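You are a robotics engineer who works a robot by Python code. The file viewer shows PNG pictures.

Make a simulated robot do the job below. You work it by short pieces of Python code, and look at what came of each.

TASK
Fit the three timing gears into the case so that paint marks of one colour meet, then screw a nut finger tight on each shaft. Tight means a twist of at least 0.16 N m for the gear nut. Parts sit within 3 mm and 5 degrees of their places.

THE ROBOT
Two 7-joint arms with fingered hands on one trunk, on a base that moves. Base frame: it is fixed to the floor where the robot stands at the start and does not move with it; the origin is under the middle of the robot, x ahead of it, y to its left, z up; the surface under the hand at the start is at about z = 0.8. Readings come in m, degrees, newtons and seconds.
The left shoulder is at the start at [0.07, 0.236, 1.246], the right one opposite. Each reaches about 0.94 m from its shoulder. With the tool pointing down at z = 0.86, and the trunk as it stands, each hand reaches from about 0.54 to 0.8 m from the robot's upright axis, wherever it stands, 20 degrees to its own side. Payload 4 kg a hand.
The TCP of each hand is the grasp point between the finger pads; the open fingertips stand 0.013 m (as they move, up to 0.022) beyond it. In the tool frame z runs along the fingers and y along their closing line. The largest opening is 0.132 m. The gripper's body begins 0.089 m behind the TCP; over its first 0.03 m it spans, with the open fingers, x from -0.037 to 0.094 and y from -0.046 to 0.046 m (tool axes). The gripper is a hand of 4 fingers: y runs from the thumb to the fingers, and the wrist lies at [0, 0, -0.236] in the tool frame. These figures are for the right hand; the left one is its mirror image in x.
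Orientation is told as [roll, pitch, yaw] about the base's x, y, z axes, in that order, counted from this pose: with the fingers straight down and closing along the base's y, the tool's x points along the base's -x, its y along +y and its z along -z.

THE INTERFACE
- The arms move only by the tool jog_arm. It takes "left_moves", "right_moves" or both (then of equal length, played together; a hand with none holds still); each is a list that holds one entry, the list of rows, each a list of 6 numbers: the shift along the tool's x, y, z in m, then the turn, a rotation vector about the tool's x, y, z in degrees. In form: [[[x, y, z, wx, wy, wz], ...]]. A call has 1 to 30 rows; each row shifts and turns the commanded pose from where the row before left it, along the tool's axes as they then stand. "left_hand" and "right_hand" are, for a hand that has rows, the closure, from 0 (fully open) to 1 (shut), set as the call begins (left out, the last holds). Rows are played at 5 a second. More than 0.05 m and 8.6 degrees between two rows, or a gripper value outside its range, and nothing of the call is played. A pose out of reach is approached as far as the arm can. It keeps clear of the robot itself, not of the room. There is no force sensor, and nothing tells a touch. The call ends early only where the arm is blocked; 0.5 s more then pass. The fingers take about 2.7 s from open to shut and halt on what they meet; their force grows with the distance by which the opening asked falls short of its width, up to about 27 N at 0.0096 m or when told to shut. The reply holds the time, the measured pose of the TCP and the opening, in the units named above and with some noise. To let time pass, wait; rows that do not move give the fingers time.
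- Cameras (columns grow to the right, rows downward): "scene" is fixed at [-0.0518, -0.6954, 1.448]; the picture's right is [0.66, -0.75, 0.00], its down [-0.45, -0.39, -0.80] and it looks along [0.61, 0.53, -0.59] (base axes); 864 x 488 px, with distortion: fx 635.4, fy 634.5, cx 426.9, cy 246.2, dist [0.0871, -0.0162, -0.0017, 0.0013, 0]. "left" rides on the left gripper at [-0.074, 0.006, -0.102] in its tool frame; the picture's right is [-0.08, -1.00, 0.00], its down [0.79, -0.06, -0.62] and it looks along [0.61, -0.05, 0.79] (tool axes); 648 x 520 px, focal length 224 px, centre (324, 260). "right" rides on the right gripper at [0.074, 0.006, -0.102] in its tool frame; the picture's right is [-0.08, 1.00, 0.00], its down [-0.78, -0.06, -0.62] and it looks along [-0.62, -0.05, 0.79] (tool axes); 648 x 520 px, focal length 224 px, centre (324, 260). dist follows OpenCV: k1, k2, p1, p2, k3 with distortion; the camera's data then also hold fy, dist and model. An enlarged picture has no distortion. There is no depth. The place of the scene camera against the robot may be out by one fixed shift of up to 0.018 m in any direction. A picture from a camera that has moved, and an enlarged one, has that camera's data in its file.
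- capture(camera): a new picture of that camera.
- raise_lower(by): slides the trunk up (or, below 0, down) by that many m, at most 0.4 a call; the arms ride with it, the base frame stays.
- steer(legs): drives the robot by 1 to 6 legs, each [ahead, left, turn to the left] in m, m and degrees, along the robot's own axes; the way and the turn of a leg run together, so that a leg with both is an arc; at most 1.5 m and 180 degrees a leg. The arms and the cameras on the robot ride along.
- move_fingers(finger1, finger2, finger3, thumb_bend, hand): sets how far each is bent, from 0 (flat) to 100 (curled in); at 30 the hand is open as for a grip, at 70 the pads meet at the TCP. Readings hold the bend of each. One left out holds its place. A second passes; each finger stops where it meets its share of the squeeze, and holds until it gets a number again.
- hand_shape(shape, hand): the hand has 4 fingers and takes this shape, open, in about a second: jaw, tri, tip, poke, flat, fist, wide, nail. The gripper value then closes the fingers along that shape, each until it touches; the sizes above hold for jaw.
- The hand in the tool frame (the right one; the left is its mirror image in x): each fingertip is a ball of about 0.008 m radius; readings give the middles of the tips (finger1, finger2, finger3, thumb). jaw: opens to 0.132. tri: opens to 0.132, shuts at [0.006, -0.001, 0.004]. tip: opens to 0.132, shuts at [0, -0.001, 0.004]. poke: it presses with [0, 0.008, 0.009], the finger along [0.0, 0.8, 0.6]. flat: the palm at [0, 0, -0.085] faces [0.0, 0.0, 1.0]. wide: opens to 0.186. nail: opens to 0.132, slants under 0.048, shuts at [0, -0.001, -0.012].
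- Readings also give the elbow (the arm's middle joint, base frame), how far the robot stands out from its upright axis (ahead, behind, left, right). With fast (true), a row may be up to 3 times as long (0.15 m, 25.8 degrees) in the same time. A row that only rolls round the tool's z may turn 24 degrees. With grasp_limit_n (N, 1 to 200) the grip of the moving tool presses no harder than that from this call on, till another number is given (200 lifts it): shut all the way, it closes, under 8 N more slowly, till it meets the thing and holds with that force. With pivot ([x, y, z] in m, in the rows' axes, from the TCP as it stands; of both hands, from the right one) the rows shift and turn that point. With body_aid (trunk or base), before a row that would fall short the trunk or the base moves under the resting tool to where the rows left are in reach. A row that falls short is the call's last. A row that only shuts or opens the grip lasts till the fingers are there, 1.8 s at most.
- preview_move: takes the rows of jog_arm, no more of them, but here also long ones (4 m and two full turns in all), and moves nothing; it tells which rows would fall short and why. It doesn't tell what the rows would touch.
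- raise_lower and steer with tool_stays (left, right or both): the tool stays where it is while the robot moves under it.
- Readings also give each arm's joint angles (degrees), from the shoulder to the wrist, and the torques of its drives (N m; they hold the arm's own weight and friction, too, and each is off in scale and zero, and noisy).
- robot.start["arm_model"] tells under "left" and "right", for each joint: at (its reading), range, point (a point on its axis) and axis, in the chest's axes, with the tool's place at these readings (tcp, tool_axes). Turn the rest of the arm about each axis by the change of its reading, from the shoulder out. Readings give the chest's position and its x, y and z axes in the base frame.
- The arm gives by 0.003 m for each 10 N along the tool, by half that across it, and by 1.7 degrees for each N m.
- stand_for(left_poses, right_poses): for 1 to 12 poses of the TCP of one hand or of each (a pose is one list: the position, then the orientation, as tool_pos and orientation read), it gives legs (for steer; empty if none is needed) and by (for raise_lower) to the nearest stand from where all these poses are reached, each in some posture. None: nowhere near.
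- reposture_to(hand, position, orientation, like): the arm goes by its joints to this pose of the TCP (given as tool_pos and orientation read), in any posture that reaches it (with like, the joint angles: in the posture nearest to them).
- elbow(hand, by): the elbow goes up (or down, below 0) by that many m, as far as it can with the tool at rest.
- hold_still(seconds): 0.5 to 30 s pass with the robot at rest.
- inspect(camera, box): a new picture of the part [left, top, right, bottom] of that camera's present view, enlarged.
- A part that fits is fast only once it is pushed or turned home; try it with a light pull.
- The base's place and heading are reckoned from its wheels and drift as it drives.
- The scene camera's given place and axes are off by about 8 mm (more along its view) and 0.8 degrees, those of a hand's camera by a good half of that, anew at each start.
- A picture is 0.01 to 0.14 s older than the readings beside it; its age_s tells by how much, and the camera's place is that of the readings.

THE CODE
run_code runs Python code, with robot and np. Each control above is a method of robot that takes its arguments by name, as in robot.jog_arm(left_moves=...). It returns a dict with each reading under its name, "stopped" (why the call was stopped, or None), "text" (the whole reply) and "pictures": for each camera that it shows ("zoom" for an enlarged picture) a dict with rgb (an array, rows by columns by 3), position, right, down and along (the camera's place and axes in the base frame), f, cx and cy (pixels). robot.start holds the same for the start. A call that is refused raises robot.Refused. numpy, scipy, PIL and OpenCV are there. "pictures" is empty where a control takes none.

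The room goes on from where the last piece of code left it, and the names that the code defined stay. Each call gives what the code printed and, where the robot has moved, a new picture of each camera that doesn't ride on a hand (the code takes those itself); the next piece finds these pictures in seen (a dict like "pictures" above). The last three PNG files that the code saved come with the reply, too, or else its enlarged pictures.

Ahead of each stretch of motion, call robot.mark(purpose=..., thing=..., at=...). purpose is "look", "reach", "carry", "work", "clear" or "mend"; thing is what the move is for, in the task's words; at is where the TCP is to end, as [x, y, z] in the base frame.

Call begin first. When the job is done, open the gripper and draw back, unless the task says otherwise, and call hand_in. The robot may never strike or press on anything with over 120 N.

Request:
begin()

```text
The code runs in /workdir/runs/start0.
time: 0.0
left_tool_pos: [0.4821, -0.0663, 1.1091]
left_orientation: [0.0, 0.1, 0.0]
left_gripper_width: 0.132
left_shape: jaw
left_bend: [30.0, 30.0, 30.0, 30.0]
left_fingertips: [[-0.023, 0.0735, 0.0045], [0.0004, 0.0745, 0.0044], [0.023, 0.0742, 0.0056], [0.0006, -0.0765, 0.0042]]
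left_joint angles: [121.5, 0.4, -98.9, 86.0, -83.7, 31.9, -95.0]
left_joint torques: [18.09, 2.78, 9.54, -2.9, -0.1, -0.03, -0.02]
left_elbow: [0.3705, 0.2039, 1.4228]
right_tool_pos: [0.3492, -0.4906, 1.0776]
right_orientation: [0.2, 0.1, 0.0]
right_gripper_width: 0.132
right_shape: jaw
right_bend: [30.0, 30.0, 30.0, 30.0]
right_fingertips: [[0.0236, 0.0742, 0.0052], [0.0002, 0.0736, 0.0053], [-0.0225, 0.0734, 0.0047], [-0.0001, -0.0758, 0.0031]]
right_joint angles: [12.1, 124.5, -11.5, 121.8, -73.0, 29.6, 29.0]
right_joint torques: [4.93, 17.54, 10.5, -2.88, 0.02, 0.03, 0.0]
right_elbow: [0.0608, -0.5246, 1.4396]
trunk travel left (down, up): [-0.725, 0.215]
robot x, y, heading: [0.0005, -0.0041, 0.2]
stands out: [0.581, 0.288, 0.293, 0.609]
chest position: [0.0024, -0.0018, 1.2453]
chest axes: [[1.0, 0.0, -0.0027], [0.0, 1.0, 0.002], [0.0027, -0.002, 1.0]]
at 0 s; pictures: scene
```

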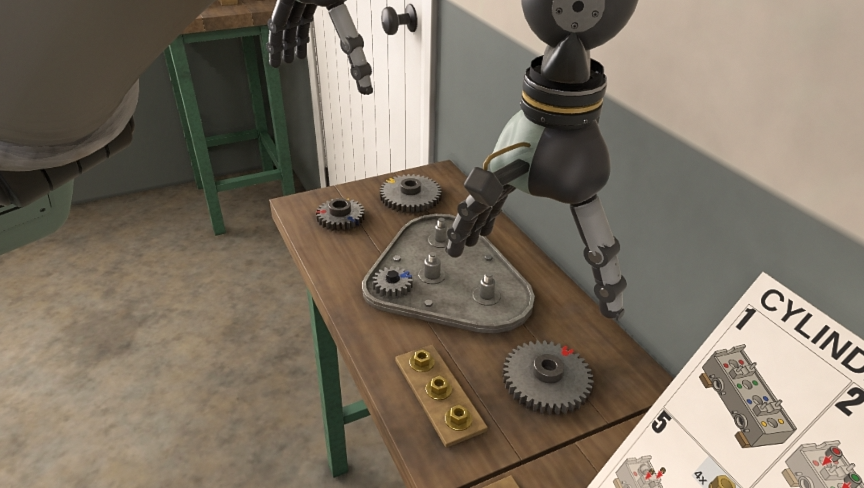

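```python
import numpy as np, cv2
from PIL import Image
print(robot.start.keys())
print(robot.start['arm_model'])
def save(p,name):
    Image.fromarray(p['rgb']).save(name)
for k,p in robot.start['pictures'].items():
    print(k,{a:b for a,b in p.items() if a!='rgb'})
r=robot.capture(camera='left'); pl0=r['pictures']['left']; save(pl0,'l0.png'); print({a:b for a,b in pl0.items() if a!='rgb'})
r=robot.capture(camera='right'); pr0=r['pictures']['right']; save(pr0,'r0.png'); print({a:b for a,b in pr0.items() if a!='rgb'})
r=robot.inspect(camera='scene',box=[300,150,620,460]); z0=r['pictures']['zoom']; save(z0,'z0.png'); print({a:b for a,b in z0.items() if a!='rgb'}, z0['rgb'].shape)
print(r['text'])
```

```text
dict_keys(['stopped', 'text', 'time', 'left_tool_pos', 'left_orientation', 'left_gripper_width', 'left_shape', 'left_bend', 'left_fingertips', 'left_joint angles', 'left_joint torques', 'left_elbow', 'right_tool_pos', 'right_orientation', 'right_gripper_width', 'right_shape', 'right_bend', 'right_fingertips', 'right_joint angles', 'right_joint torques', 'right_elbow', 'trunk travel left (down, up)', 'robot x, y, heading', 'stands out', 'chest position', 'chest axes', 'pictures', 'arm_model'])
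{'left': {'at': [121.48, 0.36, -98.91, 86.01, -83.67, 31.9, -95.02], 'range': [[-66.0, 170.0], [-23.0, 147.0], [-147.0, 147.0], [2.0, 144.0], [-84.0, 84.0], [-115.0, 115.0], [-172.0, 172.0]], 'point': [[0.0666, 0.1648, 0.0001], [0.0666, 0.238, 0.0], [0.1553, 0.2388, 0.0546], [0.3651, 0.2095, 0.1782], [0.4323, -0.0641, 0.1697], [0.4739, -0.0607, 0.1032], [0.4742, -0.0609, 0.0482]], 'axis': [[0.0, -1.0, 0.002], [-0.5245, 0.0017, 0.8514], [-0.8514, -0.0073, -0.5245], [0.5173, 0.1532, -0.842], [-0.8433, -0.076, -0.532], [-0.0875, 0.9962, -0.0036], [-0.0045, 0.0032, 1.0]], 'slides': [False, False, False, False, False, False, False], 'tcp': [0.475, -0.0615, -0.1331], 'tool_axes': [[-1.0, 0.0, -0.0045], [0.0, 1.0, -0.0032], [0.0045, -0.0032, -1.0]]}, 'right': {'at': [12.13, 124.53, -11.51, 121.76, -73.0, 29.59, 29.01], 'range': [[-66.0, 170.0], [-23.0, 147.0], [-147.0, 147.0], [2.0, 144.0], [-84.0, 84.0], [-115.0, 115.0], [-172.0, 172.0]], 'point': [[0.0666, -0.1598, 0.0008], [0.0666, -0.233, 0.0009], [0.054, -0.3187, 0.0588], [0.0559, -0.5223, 0.1954], [0.3232, -0.4518, 0.1406], [0.3423, -0.4858, 0.0725], [0.3426, -0.486, 0.0175]], 'axis': [[0.0, -1.0, 0.002], [-0.9771, -0.0004, -0.2129], [-0.1207, -0.8227, 0.5555], [0.0231, 0.5571, 0.8301], [0.4198, -0.759, 0.4977], [0.8744, 0.4851, 0.0023], [0.0042, -0.0028, -1.0]], 'slides': [False, False, False, False, False, False, False], 'tcp': [0.3433, -0.4865, -0.1638], 'tool_axes': [[-1.0, -0.0001, -0.0042], [-0.0001, 1.0, -0.0028], [0.0042, -0.0028, -1.0]]}}
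scene {'position': array([-0.0518, -0.6954,  1.448 ]), 'right': array([ 0.6588, -0.7524,  0.    ]), 'down': array([-0.4468, -0.3912, -0.8046]), 'along': array([ 0.6053,  0.53  , -0.5938]), 'f': 635.4, 'cx': 426.9, 'cy': 246.2, 'fy': 634.5, 'dist': array([ 0.0871, -0.0162, -0.0017,  0.0013,  0.    ]), 'model': 'radial', 'age_s': 0.047}
right {'position': array([ 0.2762, -0.4847,  1.1814]), 'right': array([7.69e-02, 9.97e-01, 7.00e-04]), 'down': array([ 0.7859, -0.0611,  0.6152]), 'along': array([ 0.6134, -0.0468, -0.7883]), 'f': 223.8, 'cx': 324.0, 'cy': 260.0, 'age_s': 0.052}
left {'position': array([ 0.5558, -0.0592,  1.2101]), 'right': array([ 0.0785, -0.9969,  0.0014]), 'down': array([-0.7854, -0.061 ,  0.6159]), 'along': array([-0.6139, -0.0495, -0.7878]), 'f': 223.8, 'cx': 324.0, 'cy': 260.0, 'age_s': 0.047}
{'position': array([ 0.5558, -0.0592,  1.2101]), 'right': array([ 0.0785, -0.9969,  0.0014]), 'down': array([-0.7854, -0.061 ,  0.6159]), 'along': array([-0.6139, -0.0495, -0.7878]), 'f': 223.8, 'cx': 324.0, 'cy': 260.0, 'age_s': 0.047}
{'position': array([ 0.2762, -0.4847,  1.1814]), 'right': array([7.69e-02, 9.97e-01, 7.00e-04]), 'down': array([ 0.7859, -0.0611,  0.6152]), 'along': array([ 0.6134, -0.0468, -0.7883]), 'f': 223.8, 'cx': 324.0, 'cy': 260.0, 'age_s': 0.052}
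{'position': array([-0.0518, -0.6954,  1.448 ]), 'right': array([ 0.6588, -0.7524,  0.    ]), 'down': array([-0.4468, -0.3912, -0.8046]), 'along': array([ 0.6053,  0.53  , -0.5938]), 'f': 1002.1, 'cx': 380.8, 'cy': 151.4, 'age_s': 0.047} (486, 864, 3)
1.58 times; it has an f, cx and cy of its own
at 0 s; pictures: l0.png, r0.png, z0.png
```

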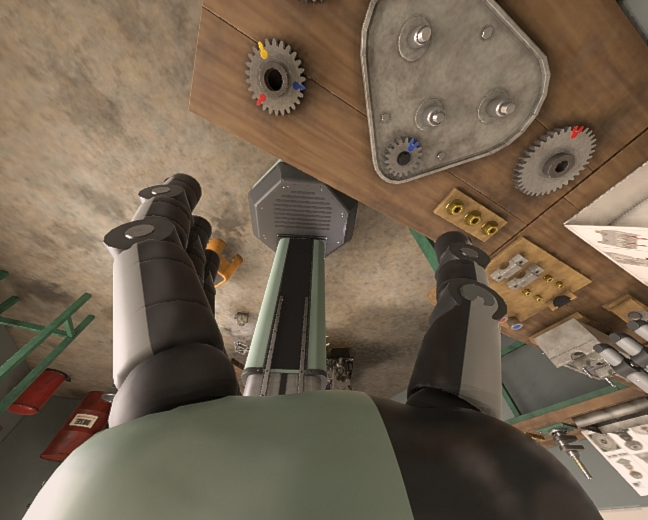

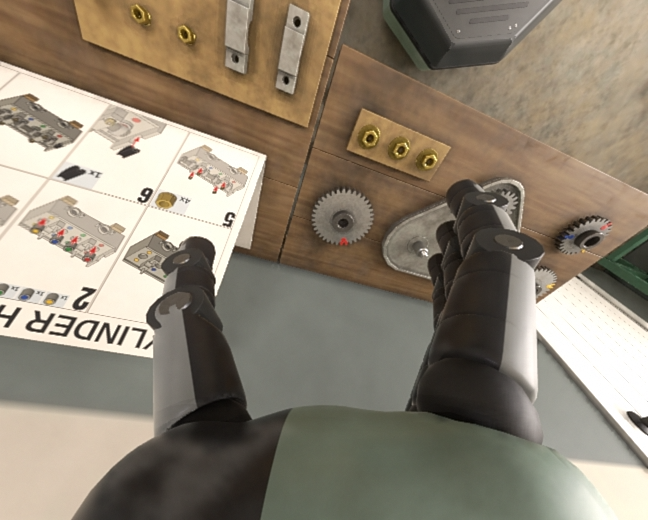

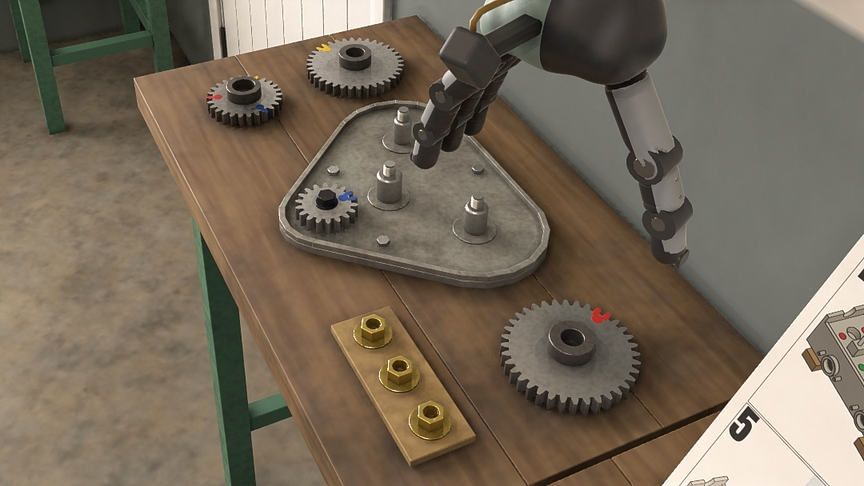

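```python
def zoom(cam,box,name):
    r=robot.inspect(camera=cam,box=box); p=r['pictures']['zoom']; save(p,name); 
    print(name,p['rgb'].shape,p['f'],p['cx'],p['cy']); return p
zs_idl=zoom('scene',[305,165,450,247],'zs_idl.png')
zs_case=zoom('scene',[355,205,545,335],'zs_case.png')
zs_big=zoom('scene',[385,330,605,454],'zs_big.png')
```

```text
zs_idl.png (486, 864, 3) 3770.3 724.3 481.6
zs_case.png (486, 864, 3) 2376.5 346.2 154.0
zs_big.png (486, 864, 3) 2507.8 166.1 -329.0
at 0 s; pictures: zs_idl.png, zs_case.png, zs_big.png
```

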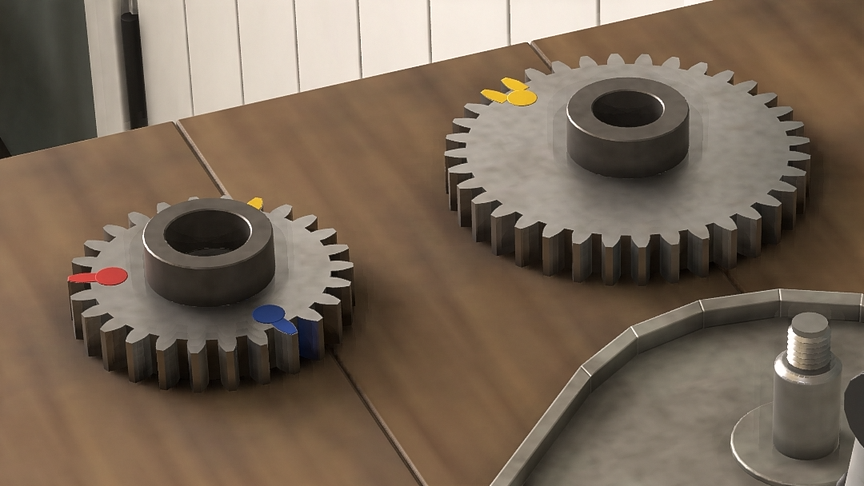

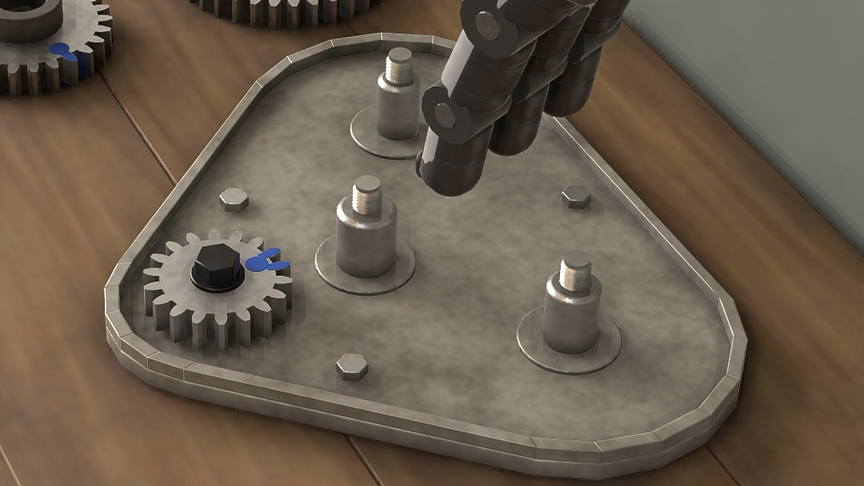

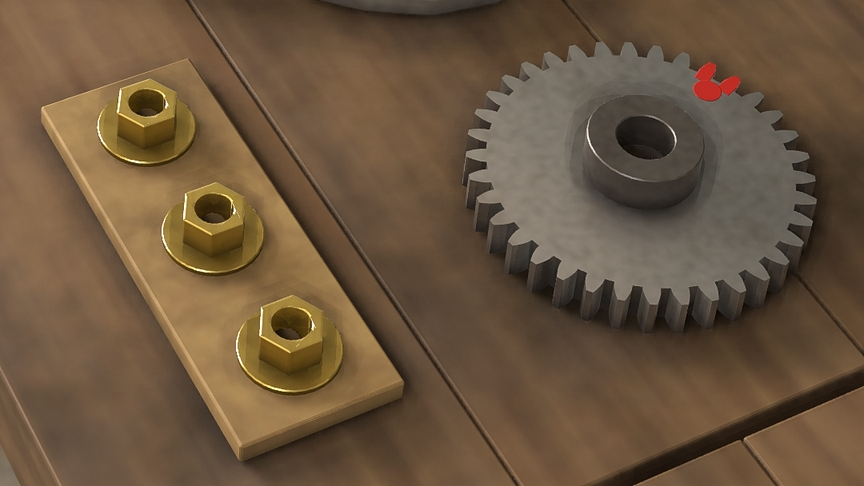

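```python
zl_idl=zoom('left',[220,25,330,125],'zl_idl.png')
zl_case=zoom('left',[345,0,565,190],'zl_case.png')
zl_big=zoom('left',[425,110,605,250],'zl_big.png')
```

```text
zl_idl.png (520, 648, 3) 1163.6 578.8 1222.0
zl_case.png (520, 648, 3) 612.4 -34.5 711.6
zl_big.png (520, 648, 3) 805.5 -363.6 548.0
at 0 s; pictures: zl_idl.png, zl_case.png, zl_big.png
```

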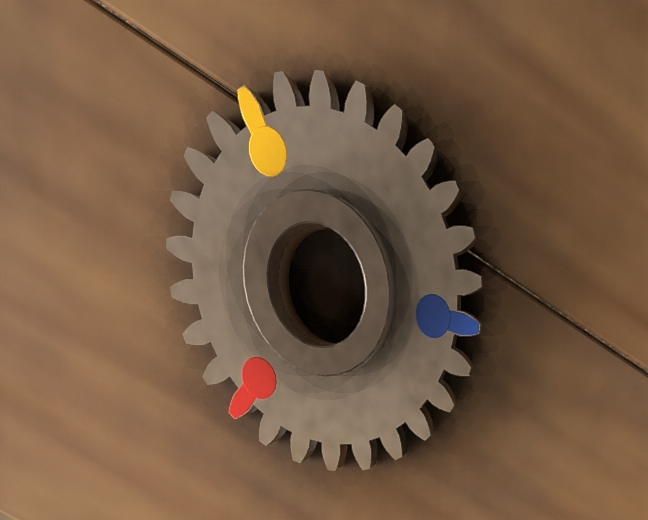

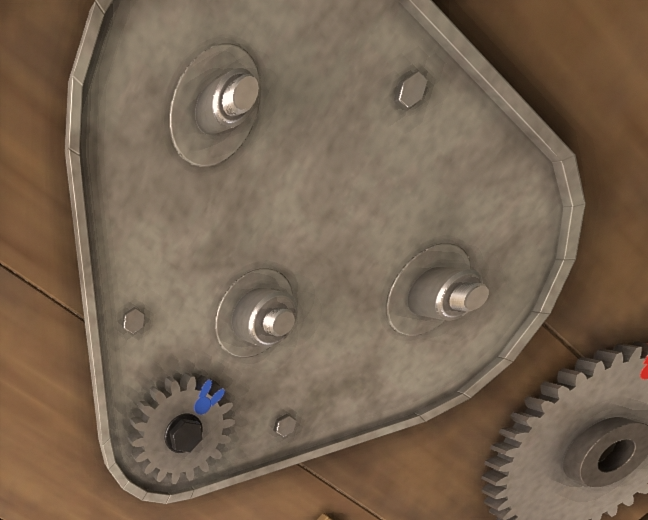

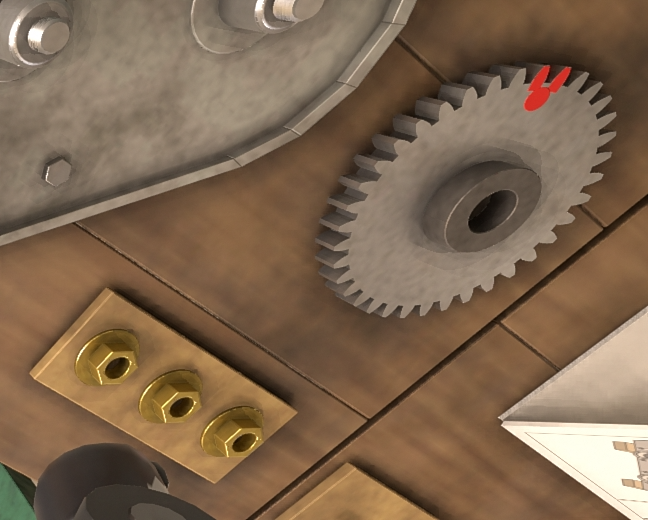

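```python
from scipy.spatial.transform import Rotation as Rot
from scipy.optimize import least_squares
np.set_printoptions(precision=4,suppress=True)
def ray(p,uv):
    u,v=uv
    if 'dist' in p and p.get('dist') is not None:
        K=np.array([[p['f'],0,p['cx']],[0,p.get('fy',p['f']),p['cy']],[0,0,1]])
        x,y=cv2.undistortPoints(np.array([[[u,v]]],float),K,np.array(p['dist'],float))[0,0]
    else:
        x=(u-p['cx'])/p['f']; y=(v-p['cy'])/p['f']
    d=x*np.array(p['right'])+y*np.array(p['down'])+np.array(p['along'])
    return np.array(p['position']),d/np.linalg.norm(d)
def onz(p,uv,z):
    o,d=ray(p,uv); return o+d*(z-o[2])/d[2]
def proj(p,X):
    X=np.atleast_2d(X)-np.array(p['position'])
    x=X@np.array(p['right']); y=X@np.array(p['down']); z=X@np.array(p['along'])
    x=x/z;y=y/z
    if 'dist' in p and p.get('dist') is not None:
        k1,k2,p1,p2,k3=p['dist']; r2=x*x+y*y; s=1+k1*r2+k2*r2**2+k3*r2**3
        x,y=x*s+2*p1*x*y+p2*(r2+2*x*x), y*s+p1*(r2+2*y*y)+2*p2*x*y
    return np.stack([p['cx']+p['f']*x,p['cy']+p.get('fy',p['f'])*y],1)
def tri(*obs):
    A=np.zeros((3,3));b=np.zeros(3);R=[]
    for p,uv in obs:
        o,d=ray(p,uv);M=np.eye(3)-np.outer(d,d);A+=M;b+=M@o;R.append((o,M))
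    X=np.linalg.solve(A,b)
    return X,[round(float(np.linalg.norm(M@(X-o)))*1000,1) for o,M in R]
print('idler shaft top',tri((zs_case,(367,183)),(zl_case,(279,322))))
print('yellow shaft top',tri((zs_case,(399,54)),(zl_case,(241,94))))
print('red shaft top',tri((zs_case,(576,262)),(zl_case,(472,296))))
print('crank bolt top',tri((zs_case,(217,256)),(zl_case,(186,434))))
print('bolt1',tri((zs_case,(234,196)),(zl_case,(134,321))))
print('bolt2',tri((zs_case,(352,364)),(zl_case,(286,426))))
print('bolt3',tri((zs_case,(576,193)),(zl_case,(413,90))))
print('idler hub',tri((zs_idl,(208,232)),(zl_idl,(316,284))))
print('idler red dot',tri((zs_idl,(112,276)),(zl_idl,(258,378))))
print('idler blue dot',tri((zs_idl,(268,314)),(zl_idl,(433,316))))
print('red hub',tri((zs_big,(645,137)),(zl_big,(493,210))))
print('red dot',tri((zs_big,(707,90)),(zl_big,(537,98))))
print('nut1',tri((zs_big,(147,102)),(zl_big,(118,369))))
print('nut2',tri((zs_big,(214,208)),(zl_big,(182,407))))
print('nut3',tri((zs_big,(291,322)),(zl_big,(245,445))))
zr_big=zoom('right',[295,95,460,255],'zr_big.png')
zr_idl=zoom('right',[500,195,640,305],'zr_idl.png')
zr_case=zoom('right',[375,170,535,290],'zr_case.png')
```

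```text
idler shaft top (array([ 0.5304, -0.204 ,  0.8733]), [5.7, 5.7])
yellow shaft top (array([ 0.6023, -0.1586,  0.8791]), [4.7, 4.7])
red shaft top (array([ 0.5486, -0.2924,  0.8685]), [3.6, 3.6])
crank bolt top (array([ 0.4732, -0.1793,  0.8568]), [8.9, 8.9])
bolt1 (array([ 0.5208, -0.1425,  0.8409]), [8.6, 8.6])
bolt2 (array([ 0.4783, -0.2437,  0.8345]), [7.3, 7.3])
bolt3 (array([ 0.6159, -0.2444,  0.8395]), [3.8, 3.8])
idler hub (array([0.5475, 0.0107, 0.8604]), [12.2, 12.2])
idler red dot (array([0.5272, 0.0299, 0.8459]), [13.1, 13.1])
idler blue dot (array([ 0.5439, -0.0159,  0.8463]), [11.6, 11.6])
red hub (array([ 0.4823, -0.44  ,  0.8398]), [3.5, 3.5])
red dot (array([ 0.5243, -0.4388,  0.8278]), [2.8, 2.8])
nut1 (array([ 0.3918, -0.3088,  0.8369]), [7.8, 7.8])
nut2 (array([ 0.3729, -0.3535,  0.8343]), [7.4, 7.4])
nut3 (array([ 0.3538, -0.3997,  0.8335]), [6.7, 6.7])
zr_big.png (520, 648, 3) 727.2 150.1 536.2
zr_idl.png (520, 648, 3) 1035.7 -814.6 306.3
zr_case.png (520, 648, 3) 906.2 -206.5 381.5
at 0 s; pictures: zr_big.png, zr_idl.png, zr_case.png
```

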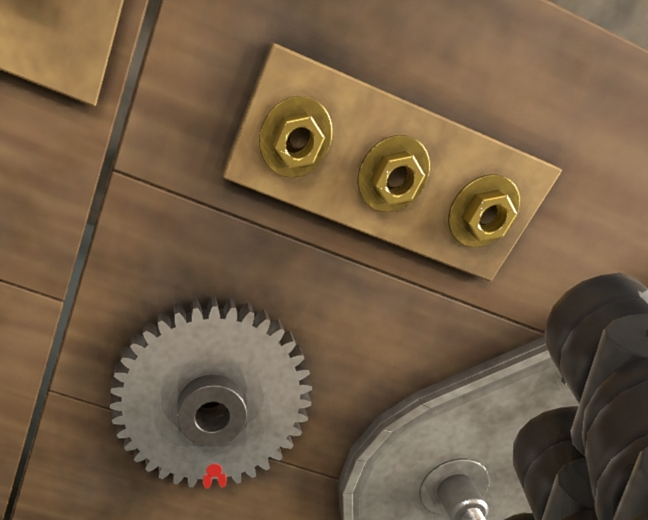

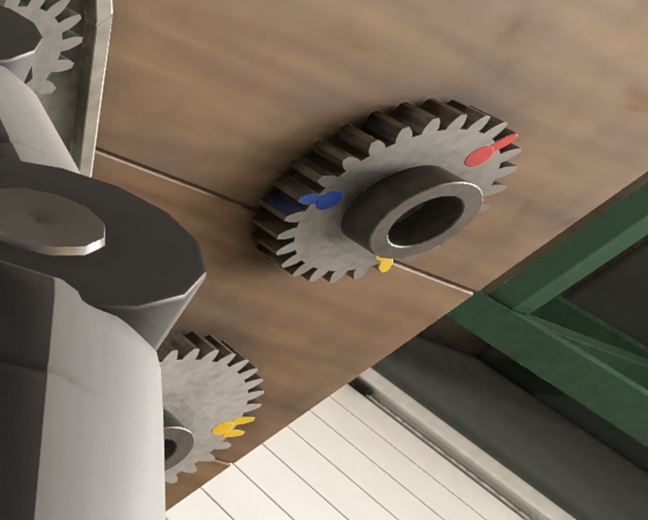

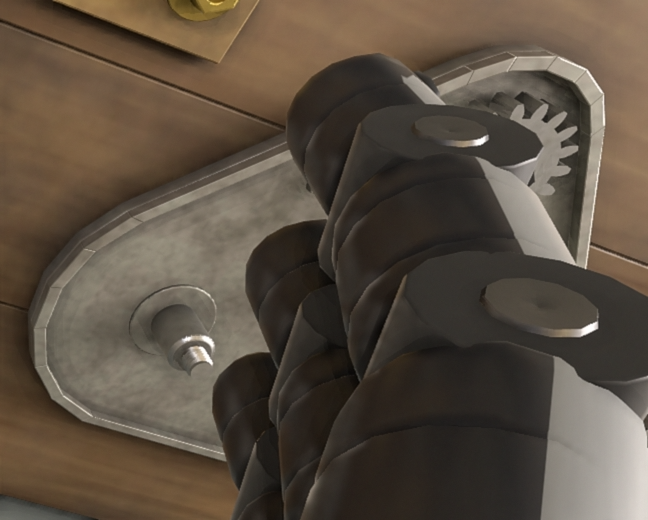

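```python
S0=robot.start
def Rof(o): # orientation reading -> tool rotation matrix
    return Rot.from_euler('xyz',o,degrees=True).as_matrix()@np.diag([-1.,1,-1])
def Oof(R):
    return Rot.from_matrix(R@np.diag([-1.,1,-1])).as_euler('xyz',degrees=True)
def camR(p): return np.stack([p['right'],p['down'],p['along']],1).astype(float)
for h,p in (('left',pl0),('right',pr0)):
    R=Rof(S0[h+'_orientation']); t=np.array(S0[h+'_tool_pos'])
    print(h,R.T@(p['position']-t)); print(R.T@camR(p))
# noise of readings
L=[]
for i in range(6):
    r=robot.capture(camera='left'); p=r['pictures']['left']
    print(p['position'],p['right'],p['along'],list(r.keys()))
print(r['text'])
print(repr(p['position'][0]),repr(p['right'][0]))
```

```text
left [-0.0735  0.0071 -0.1011]
[[-0.0785  0.7865  0.6125]
 [-0.9969 -0.061  -0.0495]
 [-0.0015 -0.6145  0.7889]]
right [ 0.0732  0.0063 -0.1037]
[[-0.0769 -0.7848 -0.6148]
 [ 0.997  -0.0589 -0.0495]
 [ 0.0026 -0.6168  0.7871]]
[ 0.5558 -0.0592  1.2101] [ 0.0785 -0.9969  0.0014] [-0.6139 -0.0495 -0.7878] ['stopped', 'text', 'taken', 'pictures']
[ 0.5558 -0.0592  1.2101] [ 0.0785 -0.9969  0.0014] [-0.6139 -0.0495 -0.7878] ['stopped', 'text', 'taken', 'pictures']
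[ 0.5558 -0.0592  1.2101] [ 0.0785 -0.9969  0.0014] [-0.6139 -0.0495 -0.7878] ['stopped', 'text', 'taken', 'pictures']
[ 0.5558 -0.0592  1.2101] [ 0.0785 -0.9969  0.0014] [-0.6139 -0.0495 -0.7878] ['stopped', 'text', 'taken', 'pictures']
[ 0.5558 -0.0592  1.2101] [ 0.0785 -0.9969  0.0014] [-0.6139 -0.0495 -0.7878] ['stopped', 'text', 'taken', 'pictures']
[ 0.5558 -0.0592  1.2101] [ 0.0785 -0.9969  0.0014] [-0.6139 -0.0495 -0.7878] ['stopped', 'text', 'taken', 'pictures']
taken
np.float64(0.5558) np.float64(0.0785)
at 0 s; pictures: none, as the robot has not moved
```

```python
zs_nut=zoom('scene',[380,340,500,450],'zs_nut.png')
zr_nut=zoom('right',[340,100,460,190],'zr_nut.png')
zl_nut=zoom('left',[425,175,520,250],'zl_nut.png')
```

```text
zs_nut.png (486, 864, 3) 2836.1 374.0 -418.2
zr_nut.png (520, 648, 3) 1208.3 -86.4 881.0
zl_nut.png (520, 648, 3) 1526.3 -688.9 584.0
at 0 s; pictures: zs_nut.png, zr_nut.png, zl_nut.png
```

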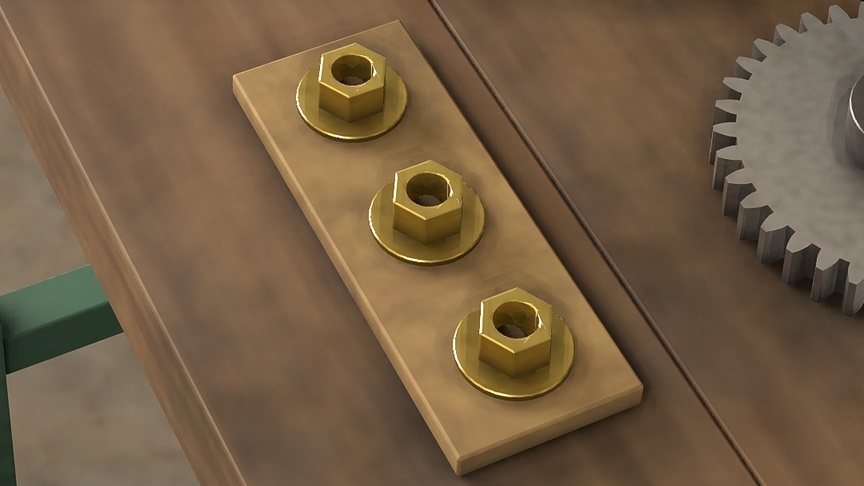

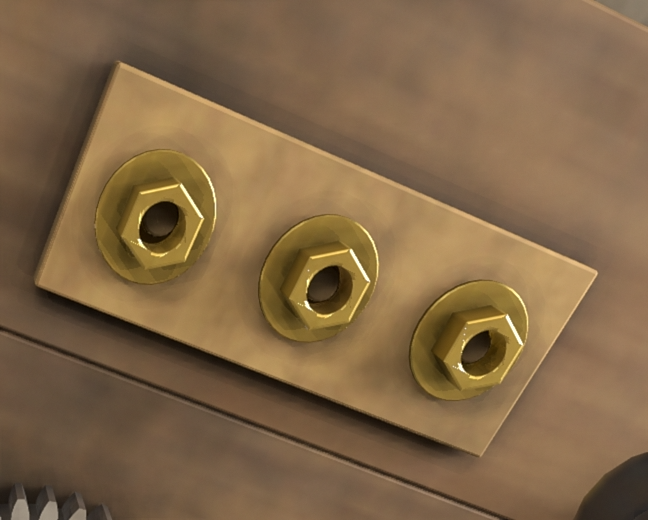

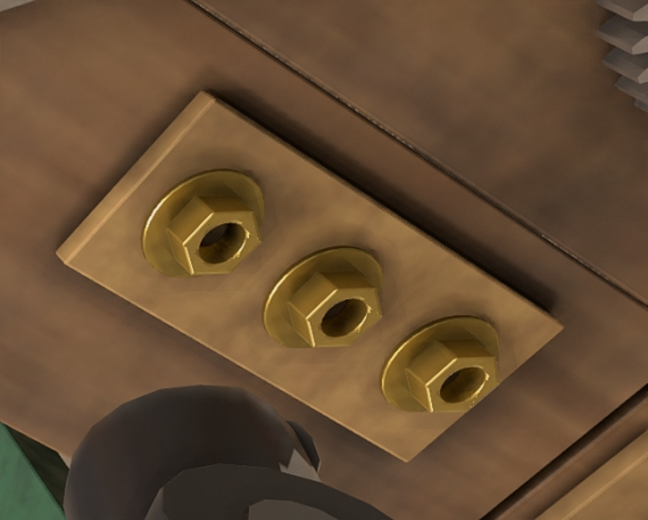

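```python
# observations: (camera name, picture, point name, uv)
OBS=[]
def ob(cam,p,**kw):
    for k,v in kw.items(): OBS.append((cam,{a:b for a,b in p.items() if a!='rgb'},k,np.array(v,float)))
ob('scene',zs_case,sI=(367,183),sY=(399,54),sR=(576,262),cb=(217,256),b1=(234,196),b2=(352,364),b3=(576,193),cdot=(257,264))
ob('left',zl_case,sI=(279,322),sY=(241,94),sR=(472,296),cb=(186,434),b1=(134,321),b2=(286,426),b3=(413,90),cdot=(203,405))
ob('right',zr_case,sR=(201,369))
ob('scene',zs_idl,hI=(208,232),Ir=(112,276),Ib=(268,314),hY=(628,108),Yd=(522,98))
ob('left',zl_idl,hI=(316,284),Ir=(258,378),Ib=(433,316),Iy=(267,151))
ob('right',zr_idl,hI=(426,221),Ir=(479,156),Ib=(328,200),Yd=(223,429))
ob('scene',zs_big,hR=(645,137),Rd=(707,90))
ob('left',zl_big,hR=(493,210),Rd=(537,98))
ob('right',zr_big,hR=(212.5,417),Rd=(214.5,471))
ob('scene',zs_nut,n1=(352,69),n2=(428,189),n3=(516,319),c1=(234,76),c2=(399,20),c3=(642,385),c4=(459,459))
ob('right',zr_nut,n1=(484,353),n2=(330,290),n3=(160,222),c1=(597,271),c2=(480,456),c3=(36,285),c4=(119,63))
ob('left',zl_nut,n1=(222,243),n2=(344,318),n3=(464,385),c1=(64,261),c2=(214,98),c3=(563,326),c4=(407,461))
def corr(p,c):
    q=dict(p); R=camR(p); U,_,Vt=np.linalg.svd(R); R=U@Vt
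    q['position']=np.array(p['position'])+R@c[:3]
    R2=R@Rot.from_rotvec(c[3:6]).as_matrix()
    q['right'],q['down'],q['along']=R2.T
    return q
CAM={'scene':np.zeros(6),'left':np.zeros(6),'right':np.zeros(6)}
same=[('sI','sY','sR'),('b1','b2','b3'),('hI','hY','hR'),('Ir','Ib','Iy','Yd','Rd'),('n1','n2','n3'),('c1','c2','c3','c4')]
def BA(OBS,same,PT0={}):
    names=sorted({o[2] for o in OBS}); X0=[]
    for n in names:
        o=[(a[1],a[3]) for a in OBS if a[2]==n]
        X0.append(PT0[n] if n in PT0 else (tri(*o)[0] if len(o)>1 else onz(*o[0],0.83)))
    cams=['scene','left','right']
    x0=np.r_[np.concatenate([CAM[c] for c in cams]),np.ravel(X0)]
    def res(x):
        C={c:x[6*i:6*i+6] for i,c in enumerate(cams)}; P=dict(zip(names,x[18:].reshape(-1,3)))
        r=[]
        for c,p,n,uv in OBS: r+=list((proj(corr(p,C[c]),P[n])[0]-uv)/1.0)
        r+=list(C['scene'][:3]/0.012)+list(C['scene'][3:]/np.radians(0.6))
        for c in ('left','right'): r+=list(C[c][:3]/0.003)+list(C[c][3:]/np.radians(0.35))
        for g in same:
            g=[a for a in g if a in P]
            for a in g[1:]: r.append((P[a][2]-P[g[0]][2])/0.0002)
        return np.array(r)
    s=least_squares(res,x0,x_scale=0.001,loss='soft_l1',f_scale=2)
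    C={c:s.x[6*i:6*i+6] for i,c in enumerate(cams)}; P=dict(zip(names,s.x[18:].reshape(-1,3)))
    return C,P,res(s.x),s
C,P,r_,s=BA(OBS,same)
for c in C: print(c,C[c][:3]*1000,np.degrees(C[c][3:]))
for n in P: print(n,P[n])
for o,e in zip(OBS,r_[:2*len(OBS)].reshape(-1,2)):
    if np.abs(e).max()>1.5: print(o[0],o[2],e)
print(np.sqrt(np.mean(r_[:2*len(OBS)]**2)))
```

```text
scene [ 4.1763 17.0558 -0.8756] [-0.6582  0.8191 -0.4459]
left [-0.758   3.1643 -1.282 ] [-0.2744 -0.1086  0.1177]
right [0.054  0.1147 2.9985] [-0.0257  0.1815  0.0942]
Ib [ 0.5483 -0.0194  0.8086]
Ir [0.5309 0.0295 0.8087]
Iy [0.5786 0.023  0.8087]
Rd [ 0.5198 -0.4629  0.8087]
Yd [0.686  0.0089 0.8087]
b1 [ 0.5206 -0.1558  0.8094]
b2 [ 0.4737 -0.2625  0.8094]
b3 [ 0.6202 -0.2632  0.8094]
c1 [ 0.3678 -0.2952  0.8024]
c2 [ 0.4185 -0.3175  0.8024]
c3 [ 0.3587 -0.4542  0.8024]
c4 [ 0.3079 -0.4322  0.8025]
cb [ 0.469  -0.1951  0.8298]
cdot [ 0.4835 -0.2034  0.8213]
hI [0.5527 0.0099 0.8223]
hR [ 0.4758 -0.464   0.8223]
hY [ 0.6874 -0.0352  0.8223]
n1 [ 0.3833 -0.3289  0.817 ]
n2 [ 0.3632 -0.3748  0.817 ]
n3 [ 0.3436 -0.4221  0.817 ]
sI [ 0.5291 -0.2214  0.8451]
sR [ 0.5464 -0.314   0.8449]
sY [ 0.6079 -0.1727  0.8452]
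scene sY [-0.7854  1.5393]
right n3 [0.5982 2.3877]
0.5629025587020281
at 0 s; pictures: none, as the robot has not moved
```

```python
CAM.update(C)
def rect(p,cam,c,z,half,n=500):
    q=corr(p,CAM[cam])
    g=(np.arange(n)-(n-1)/2)*2*half/n
    # image: up=+x, left=+y
    X=np.stack([c[0]-g[:,None]+0*g[None,:],c[1]-g[None,:]+0*g[:,None],np.full((n,n),z)],-1).reshape(-1,3)
    uv=proj(q,X).reshape(n,n,2).astype(np.float32)
    return cv2.remap(p['rgb'],uv[...,0],uv[...,1],cv2.INTER_CUBIC)
def tile(ims,name,cols=None):
    cols=cols or len(ims); rows=[]
    ims=list(ims)
    while len(ims)%cols: ims.append(np.zeros_like(ims[0]))
    for i in range(0,len(ims),cols): rows.append(np.hstack(ims[i:i+cols]))
    Image.fromarray(np.vstack(rows)).save(name)
zs_cr=zoom('scene',[365,255,425,305],'tmp.png')
zl_cr=zoom('left',[375,128,435,185],'tmp.png')
zs_Y=zoom('scene',[372,168,448,216],'tmp.png')
zs_R=zoom('scene',[495,332,603,420],'tmp.png')
zr_R=zoom('right',[300,178,388,256],'tmp.png')
import os; os.remove('tmp.png')
tile([rect(zl_idl,'left',P['hI'],0.8087,0.055),rect(zs_idl,'scene',P['hI'],0.8087,0.055),rect(zs_Y,'scene',P['hY'],0.8087,0.055),
      rect(zs_R,'scene',P['hR'],0.8087,0.055),rect(zr_R,'right',P['hR'],0.8087,0.055),rect(zl_cr,'left',P['cb'],0.8213,0.055)],'t1.png',3)
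sc0=robot.start['pictures']['scene']
tile([rect(sc0,'scene',(0.5,-0.25),0.795,0.45,800),rect(pr0,'right',(0.5,-0.25),0.795,0.45,800)],'t2.png')
def ang(v): return np.degrees(np.arctan2(v[1],v[0]))
for a,b in (('sI','cb'),('sI','sY'),('sI','sR'),('cb','cdot'),('cb','sI'),('hI','Ib'),('hI','Iy'),('hI','Ir'),('hY','Yd'),('hR','Rd')):
    v=P[b]-P[a]; print(a,b,np.linalg.norm(v[:2]),ang(v))
```

```text
tmp.png (486, 864, 3) 6171.3 741.7 -85.7
tmp.png (520, 648, 3) 2041.3 -414.9 1204.2
tmp.png (486, 864, 3) 6449.9 603.5 792.9
tmp.png (486, 864, 3) 3525.6 -239.9 -473.6
tmp.png (520, 648, 3) 1491.7 190.7 546.7
sI cb 0.06559010456023766 156.42224361848346
sI sY 0.09258348024373535 31.702654883241788
sI sR 0.09419169728788264 -79.43191931603084
cb cdot 0.016665457664216992 -29.657037102577153
cb sI 0.06559010456023766 -23.577756381516526
hI Ib 0.02958099411693823 -98.52680141277149
hI Iy 0.029007800960738173 26.873607805751938
hI Ir 0.029327975999997244 137.89526727205734
hY Yd 0.044063586856918656 91.75366860940261
hR Rd 0.04406391705978406 1.4349325498167569
at 0 s; pictures: t1.png, t2.png
```

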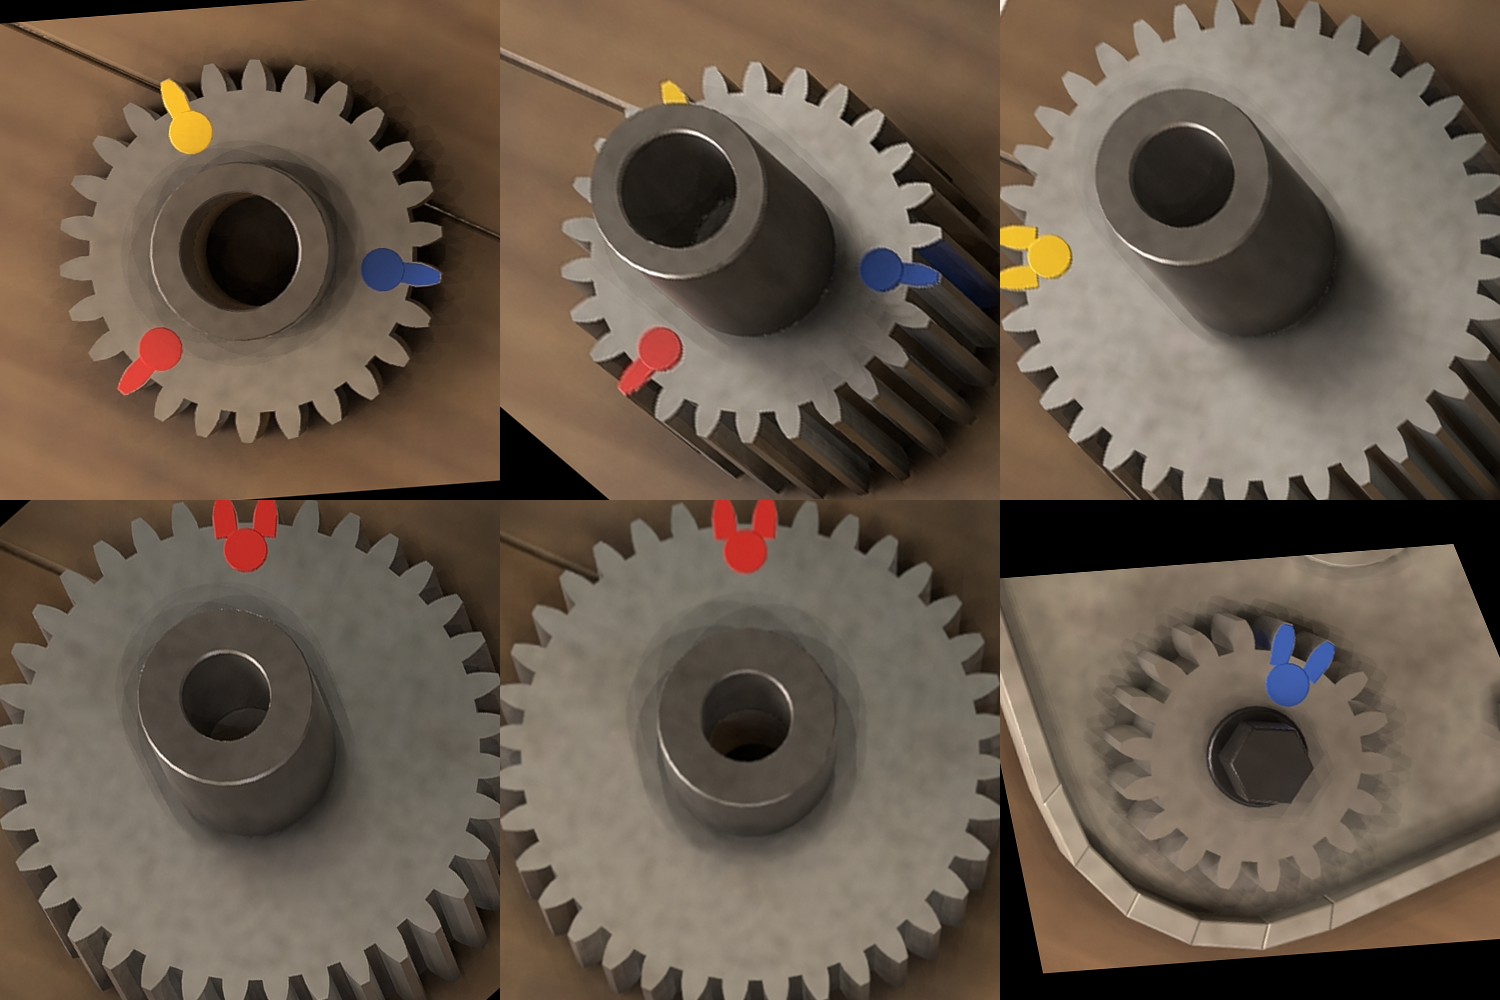

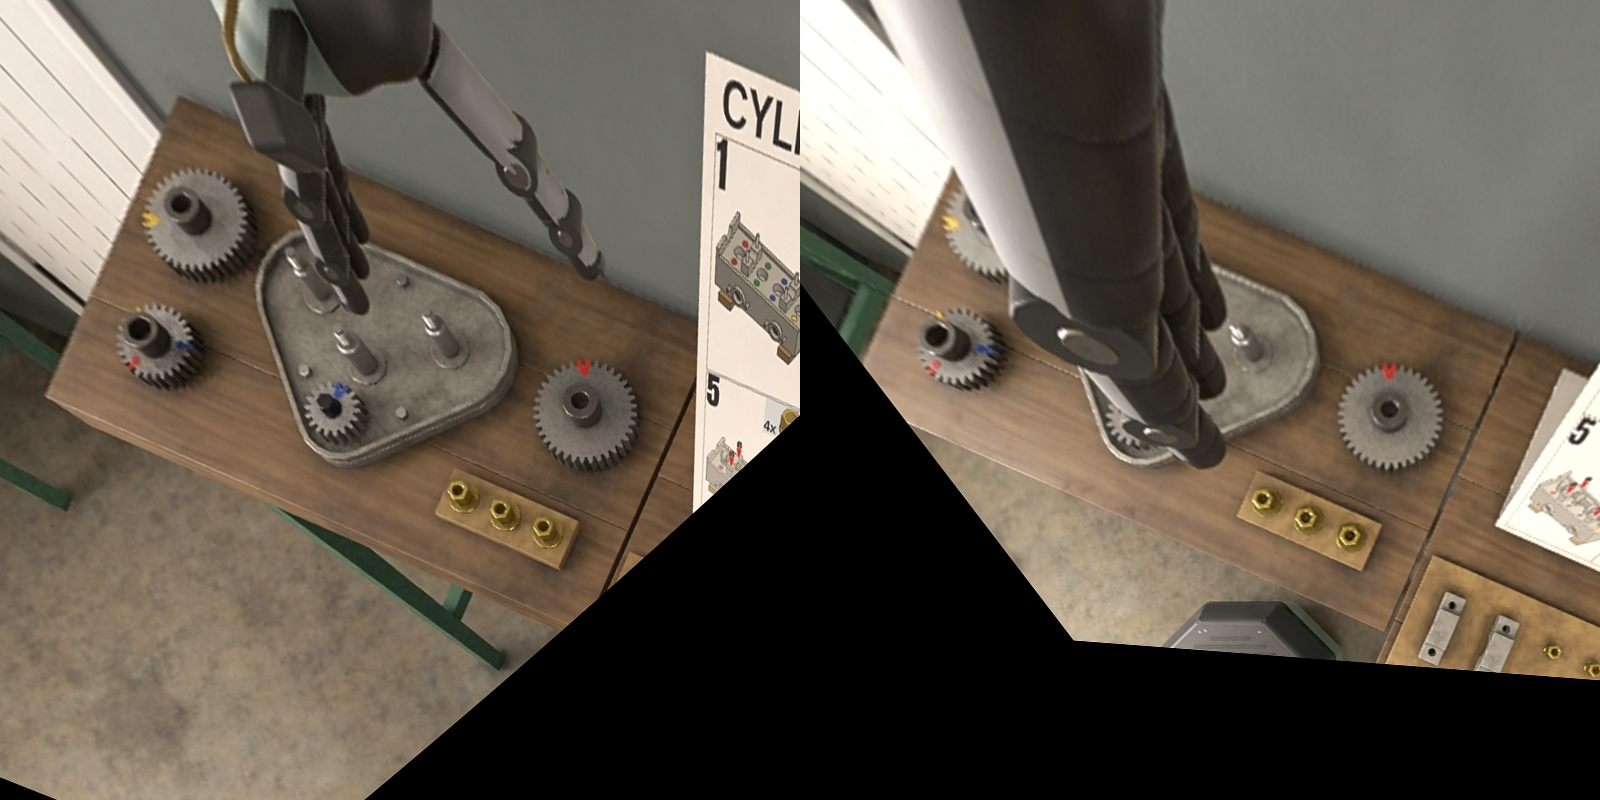

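```python
AM=robot.start['arm_model']
def FK(h,q,chest=np.array([0.0024,-0.0018,1.2453]),CA=np.array(S0['chest axes']).T,allp=False):
    m=AM[h]; R=np.eye(3); t=np.zeros(3); pts=[]
    for i in range(7):
        a=np.array(m['axis'][i]); a/=np.linalg.norm(a); p=np.array(m['point'][i])
        pts.append(chest+CA@(R@p+t))
        Ri=Rot.from_rotvec(a*np.radians(q[i]-m['at'][i])).as_matrix()
        t=R@(p-Ri@p)+t; R=R@Ri
    pos=chest+CA@(R@np.array(m['tcp'])+t); Rt=CA@R@np.array(m['tool_axes']).T
    return (pos,Rt,pts) if allp else (pos,Rt)
for h in ('left','right'):
    p,R=FK(h,S0[h+'_joint angles']); print(p,Oof(R))
def IK(h,pos,R,q0,dz=0,w=0.002):
    rg=np.array(AM[h]['range']); ch=np.array([0.0024,-0.0018,1.2453+dz])
    def f(q):
        p,Rt=FK(h,q,ch); return np.r_[(p-pos)*1000,np.degrees(Rot.from_matrix(Rt@R.T).as_rotvec())*3,(q-q0)*w]
    s=least_squares(f,np.clip(q0,rg[:,0]+.1,rg[:,1]-.1),bounds=(rg[:,0],rg[:,1]))
    return s.x,np.linalg.norm(s.fun[:6])
T={'I':(0.553,0.010,0.83),'Y':(0.687,-0.035,0.83),'R':(0.476,-0.464,0.83),'sI':(0.529,-0.221,0.845),'sA':(0.608,-0.173,0.845),'sB':(0.546,-0.314,0.845),'n1':(0.383,-0.329,0.825),'n3':(0.344,-0.422,0.825)}
for h in ('left','right'):
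    for k,v in T.items():
        q,e=IK(h,np.array(v),Rof([0,0,90 if h=='left' else 0]),np.array(S0[h+'_joint angles']))
        print(h,k,np.round(q,0),round(e,1))
cs=corr(sc0,CAM['scene']); cr=corr(pr0,CAM['right']); cl=corr(pl0,CAM['left'])
print('card lower-left',tri((cr,(266,155)),(cl,(564,226))))
print('card top corner ray', [onz(cs,(763,272),z) for z in (0.95,1.0,1.05,1.1)])
# wall paint boundary line
def plane(p,a,b):
    o,d1=ray(p,a);_,d2=ray(p,b);n=np.cross(d1,d2);n/=np.linalg.norm(n);return n,n@o
for z in (1.0,1.05,1.1,1.15,1.2):
    print(z,[round(float(onz(cs,u,z)[:2]@[0.902,-0.432]),3) for u in ((447,0),(863,256))],[round(float(onz(cr,u,z)[:2]@[0.902,-0.432]),3) for u in ((0,403),(600,461))])
```

```text
[ 0.4773 -0.0628  1.1111] [-0.078  -0.1225  0.0733]
[ 0.3451 -0.4876  1.0793] [-0.0079 -0.0371  0.0608]
left I [  87.    6. -106.   74.  -74.    2.  -22.] 0.0
left Y [  86.  -22. -147.   22.  -52.   46.  -26.] 12.6
left R [ 58. -23. -80.  55. -46. -32. -41.] 135.7
left sI [ 80. -23. -93.  42. -77.  -7. -26.] 25.5
left sA [  90.  -23. -121.   39.  -61.   22.  -21.] 28.2
left sB [ 74. -23. -85.  44. -66. -18. -31.] 70.6
left n1 [ 67. -23. -87.  63. -73. -24. -12.] 57.9
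left n3 [ 53. -23. -82.  67. -59. -38. -25.] 103.0
right I [-66. 147.  42. 115. -24.   0.  77.] 140.4
right Y [-66. 147.  40. 102. -21.   4.  69.] 163.9
right R [-56. 131.  12.  98. -37.  15.  41.] 0.0
right sI [-66. 147.  37. 105. -43.   9.  67.] 18.5
right sA [-66. 147.  38. 100. -34.   9.  66.] 63.7
right sB [-65. 147.  28.  95. -41.  17.  58.] 0.0
right n1 [-56. 135.  16. 125. -38.  -4.  62.] 0.0
right n3 [-41. 115.   2. 124. -46.  -5.  42.] 0.0
card lower-left (array([ 0.3574, -0.5807,  0.7997]), [0.2, 0.2])
card top corner ray [array([ 0.6608, -0.6225,  0.95  ]), array([ 0.5867, -0.6311,  1.    ]), array([ 0.5127, -0.6397,  1.05  ]), array([ 0.4386, -0.6482,  1.1   ])]
1.0 [0.903, 0.921] [1.16, 1.073]
1.05 [0.828, 0.844] [0.965, 0.902]
1.1 [0.753, 0.767] [0.77, 0.731]
1.15 [0.679, 0.691] [0.574, 0.56]
1.2 [0.604, 0.614] [0.379, 0.389]
at 0 s; pictures: none, as the robot has not moved
```

```python
def rows_between(p0,R0,p1,R1,n=None,step=0.045,dang=8.0):
    rv=Rot.from_matrix(R0.T@R1).as_rotvec()
    if n is None: n=max(1,int(np.ceil(np.linalg.norm(p1-p0)/step)),int(np.ceil(np.degrees(np.linalg.norm(rv))/dang)))
    rows=[];R=R0
    for i in range(n):
        rows.append(list(R.T@(p1-p0)/n)+list(np.degrees(rv)/n)); R=R@Rot.from_rotvec(rv/n).as_matrix()
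    return rows
def prev(h,wps,start=None):
    p=np.array(S0[h+'_tool_pos']);R=Rof(S0[h+'_orientation'])
    if start: p,R=start
    rows=[]
    for w in wps:
        p1=np.array(w[:3]);R1=Rof([0,0,w[3]]); rows+=rows_between(p,R,p1,R1,n=1);p,R=p1,R1
    r=robot.preview_move(**{h+'_moves':[[[float(a) for a in x] for x in rows]]})
    return r
r=prev('left',[(0.553,0.01,0.83,110),(0.553,0.01,0.9,110),(0.529,-0.221,0.9,5),(0.529,-0.221,0.845,5)]); print(r['text']); print(r.keys())
r=prev('left',[(0.687,-0.035,0.83,110),(0.687,-0.035,0.9,110),(0.546,-0.314,0.9,119),(0.546,-0.314,0.845,119)]); print(r['text'])
r=prev('right',[(0.476,-0.464,0.83,60),(0.476,-0.464,0.9,60),(0.608,-0.173,0.9,-90),(0.608,-0.173,0.845,-90)]); print(r['text'])
r=prev('right',[(0.383,-0.329,0.83,60),(0.383,-0.329,0.9,60),(0.529,-0.221,0.9,60),(0.529,-0.221,0.845,60)]); print(r['text'])
def pose(k,y): return list(T[k])+[0,0,y]
print(robot.stand_for(right_poses=[pose(k,0) for k in T])['text'])
print(robot.stand_for(left_poses=[pose(k,90) for k in T])['text'])
print(robot.stand_for(left_poses=[pose(k,90) for k in ('I','Y','sI','sB')],right_poses=[pose(k,0) for k in ('R','sA','sI','sB','n1','n3')])['text'])
```

```text
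left hand would fall short: row 3, 4 (row 3: joint 2, 5 at its end (1 is at the shoulder); short by 0.05 m and 21.0 degrees; no clear posture reaches the last pose from here; it does with the base 0.0 m ahead and -0.1 to the left; it does with the tool turned by [-15.0, -1.0, 0.0] degrees about the base axes; with body_aid the robot looks for a place from which the rows are in reach)
left fingertips at the last pose, as now bent (base frame): [[0.544, -0.144, 0.841], [0.521, -0.146, 0.841], [0.498, -0.148, 0.841], [0.534, -0.295, 0.842]]
dict_keys(['stopped', 'text', 'left hand would fall short', 'left fingertips at the last pose, as now bent (base frame)', 'pictures'])
left hand would fall short: row 1, 2, 3, 4 (row 1: joint 2, 3 at its end (1 is at the shoulder); short by 0.028 m and 8.0 degrees; no clear posture reaches the last pose from here; it does with the base 0.0 m ahead and -0.2 to the left; it does with the tool turned by [-26.0, -15.0, 0.0] degrees about the base axes; with body_aid the robot looks for a place from which the rows are in reach)
left fingertips at the last pose, as now bent (base frame): [[0.468, -0.328, 0.841], [0.479, -0.348, 0.841], [0.491, -0.368, 0.841], [0.611, -0.276, 0.842]]
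right hand would fall short: row 3, 4 (row 3: joint 1, 2 at its end (1 is at the shoulder); short by 0.096 m and 45.0 degrees; another posture of the arm reaches the last pose; with body_aid the robot looks for a place from which the rows are in reach)
right fingertips at the last pose, as now bent (base frame): [[0.681, -0.15, 0.84], [0.681, -0.173, 0.84], [0.681, -0.196, 0.841], [0.532, -0.173, 0.841]]
right hand would fall short: row 4 (row 4: joint 1, 2 at its end (1 is at the shoulder); short by 0.047 m and 0.0 degrees; another posture of the arm reaches the last pose; with body_aid the robot looks for a place from which the rows are in reach)
right fingertips at the last pose, as now bent (base frame): [[0.452, -0.204, 0.84], [0.464, -0.184, 0.84], [0.475, -0.164, 0.84], [0.593, -0.258, 0.842]]
legs: [[0.0, 0.0, 30.0]]
by: 0.0
legs: [[0.0, -0.15, 0.0], [0.0, 0.0, -30.0]]
by: -0.1
legs: [[0.15, -0.075, 0.0], [0.0, 0.0, -15.0]]
by: 0.1
at 0 s; pictures: scene
```

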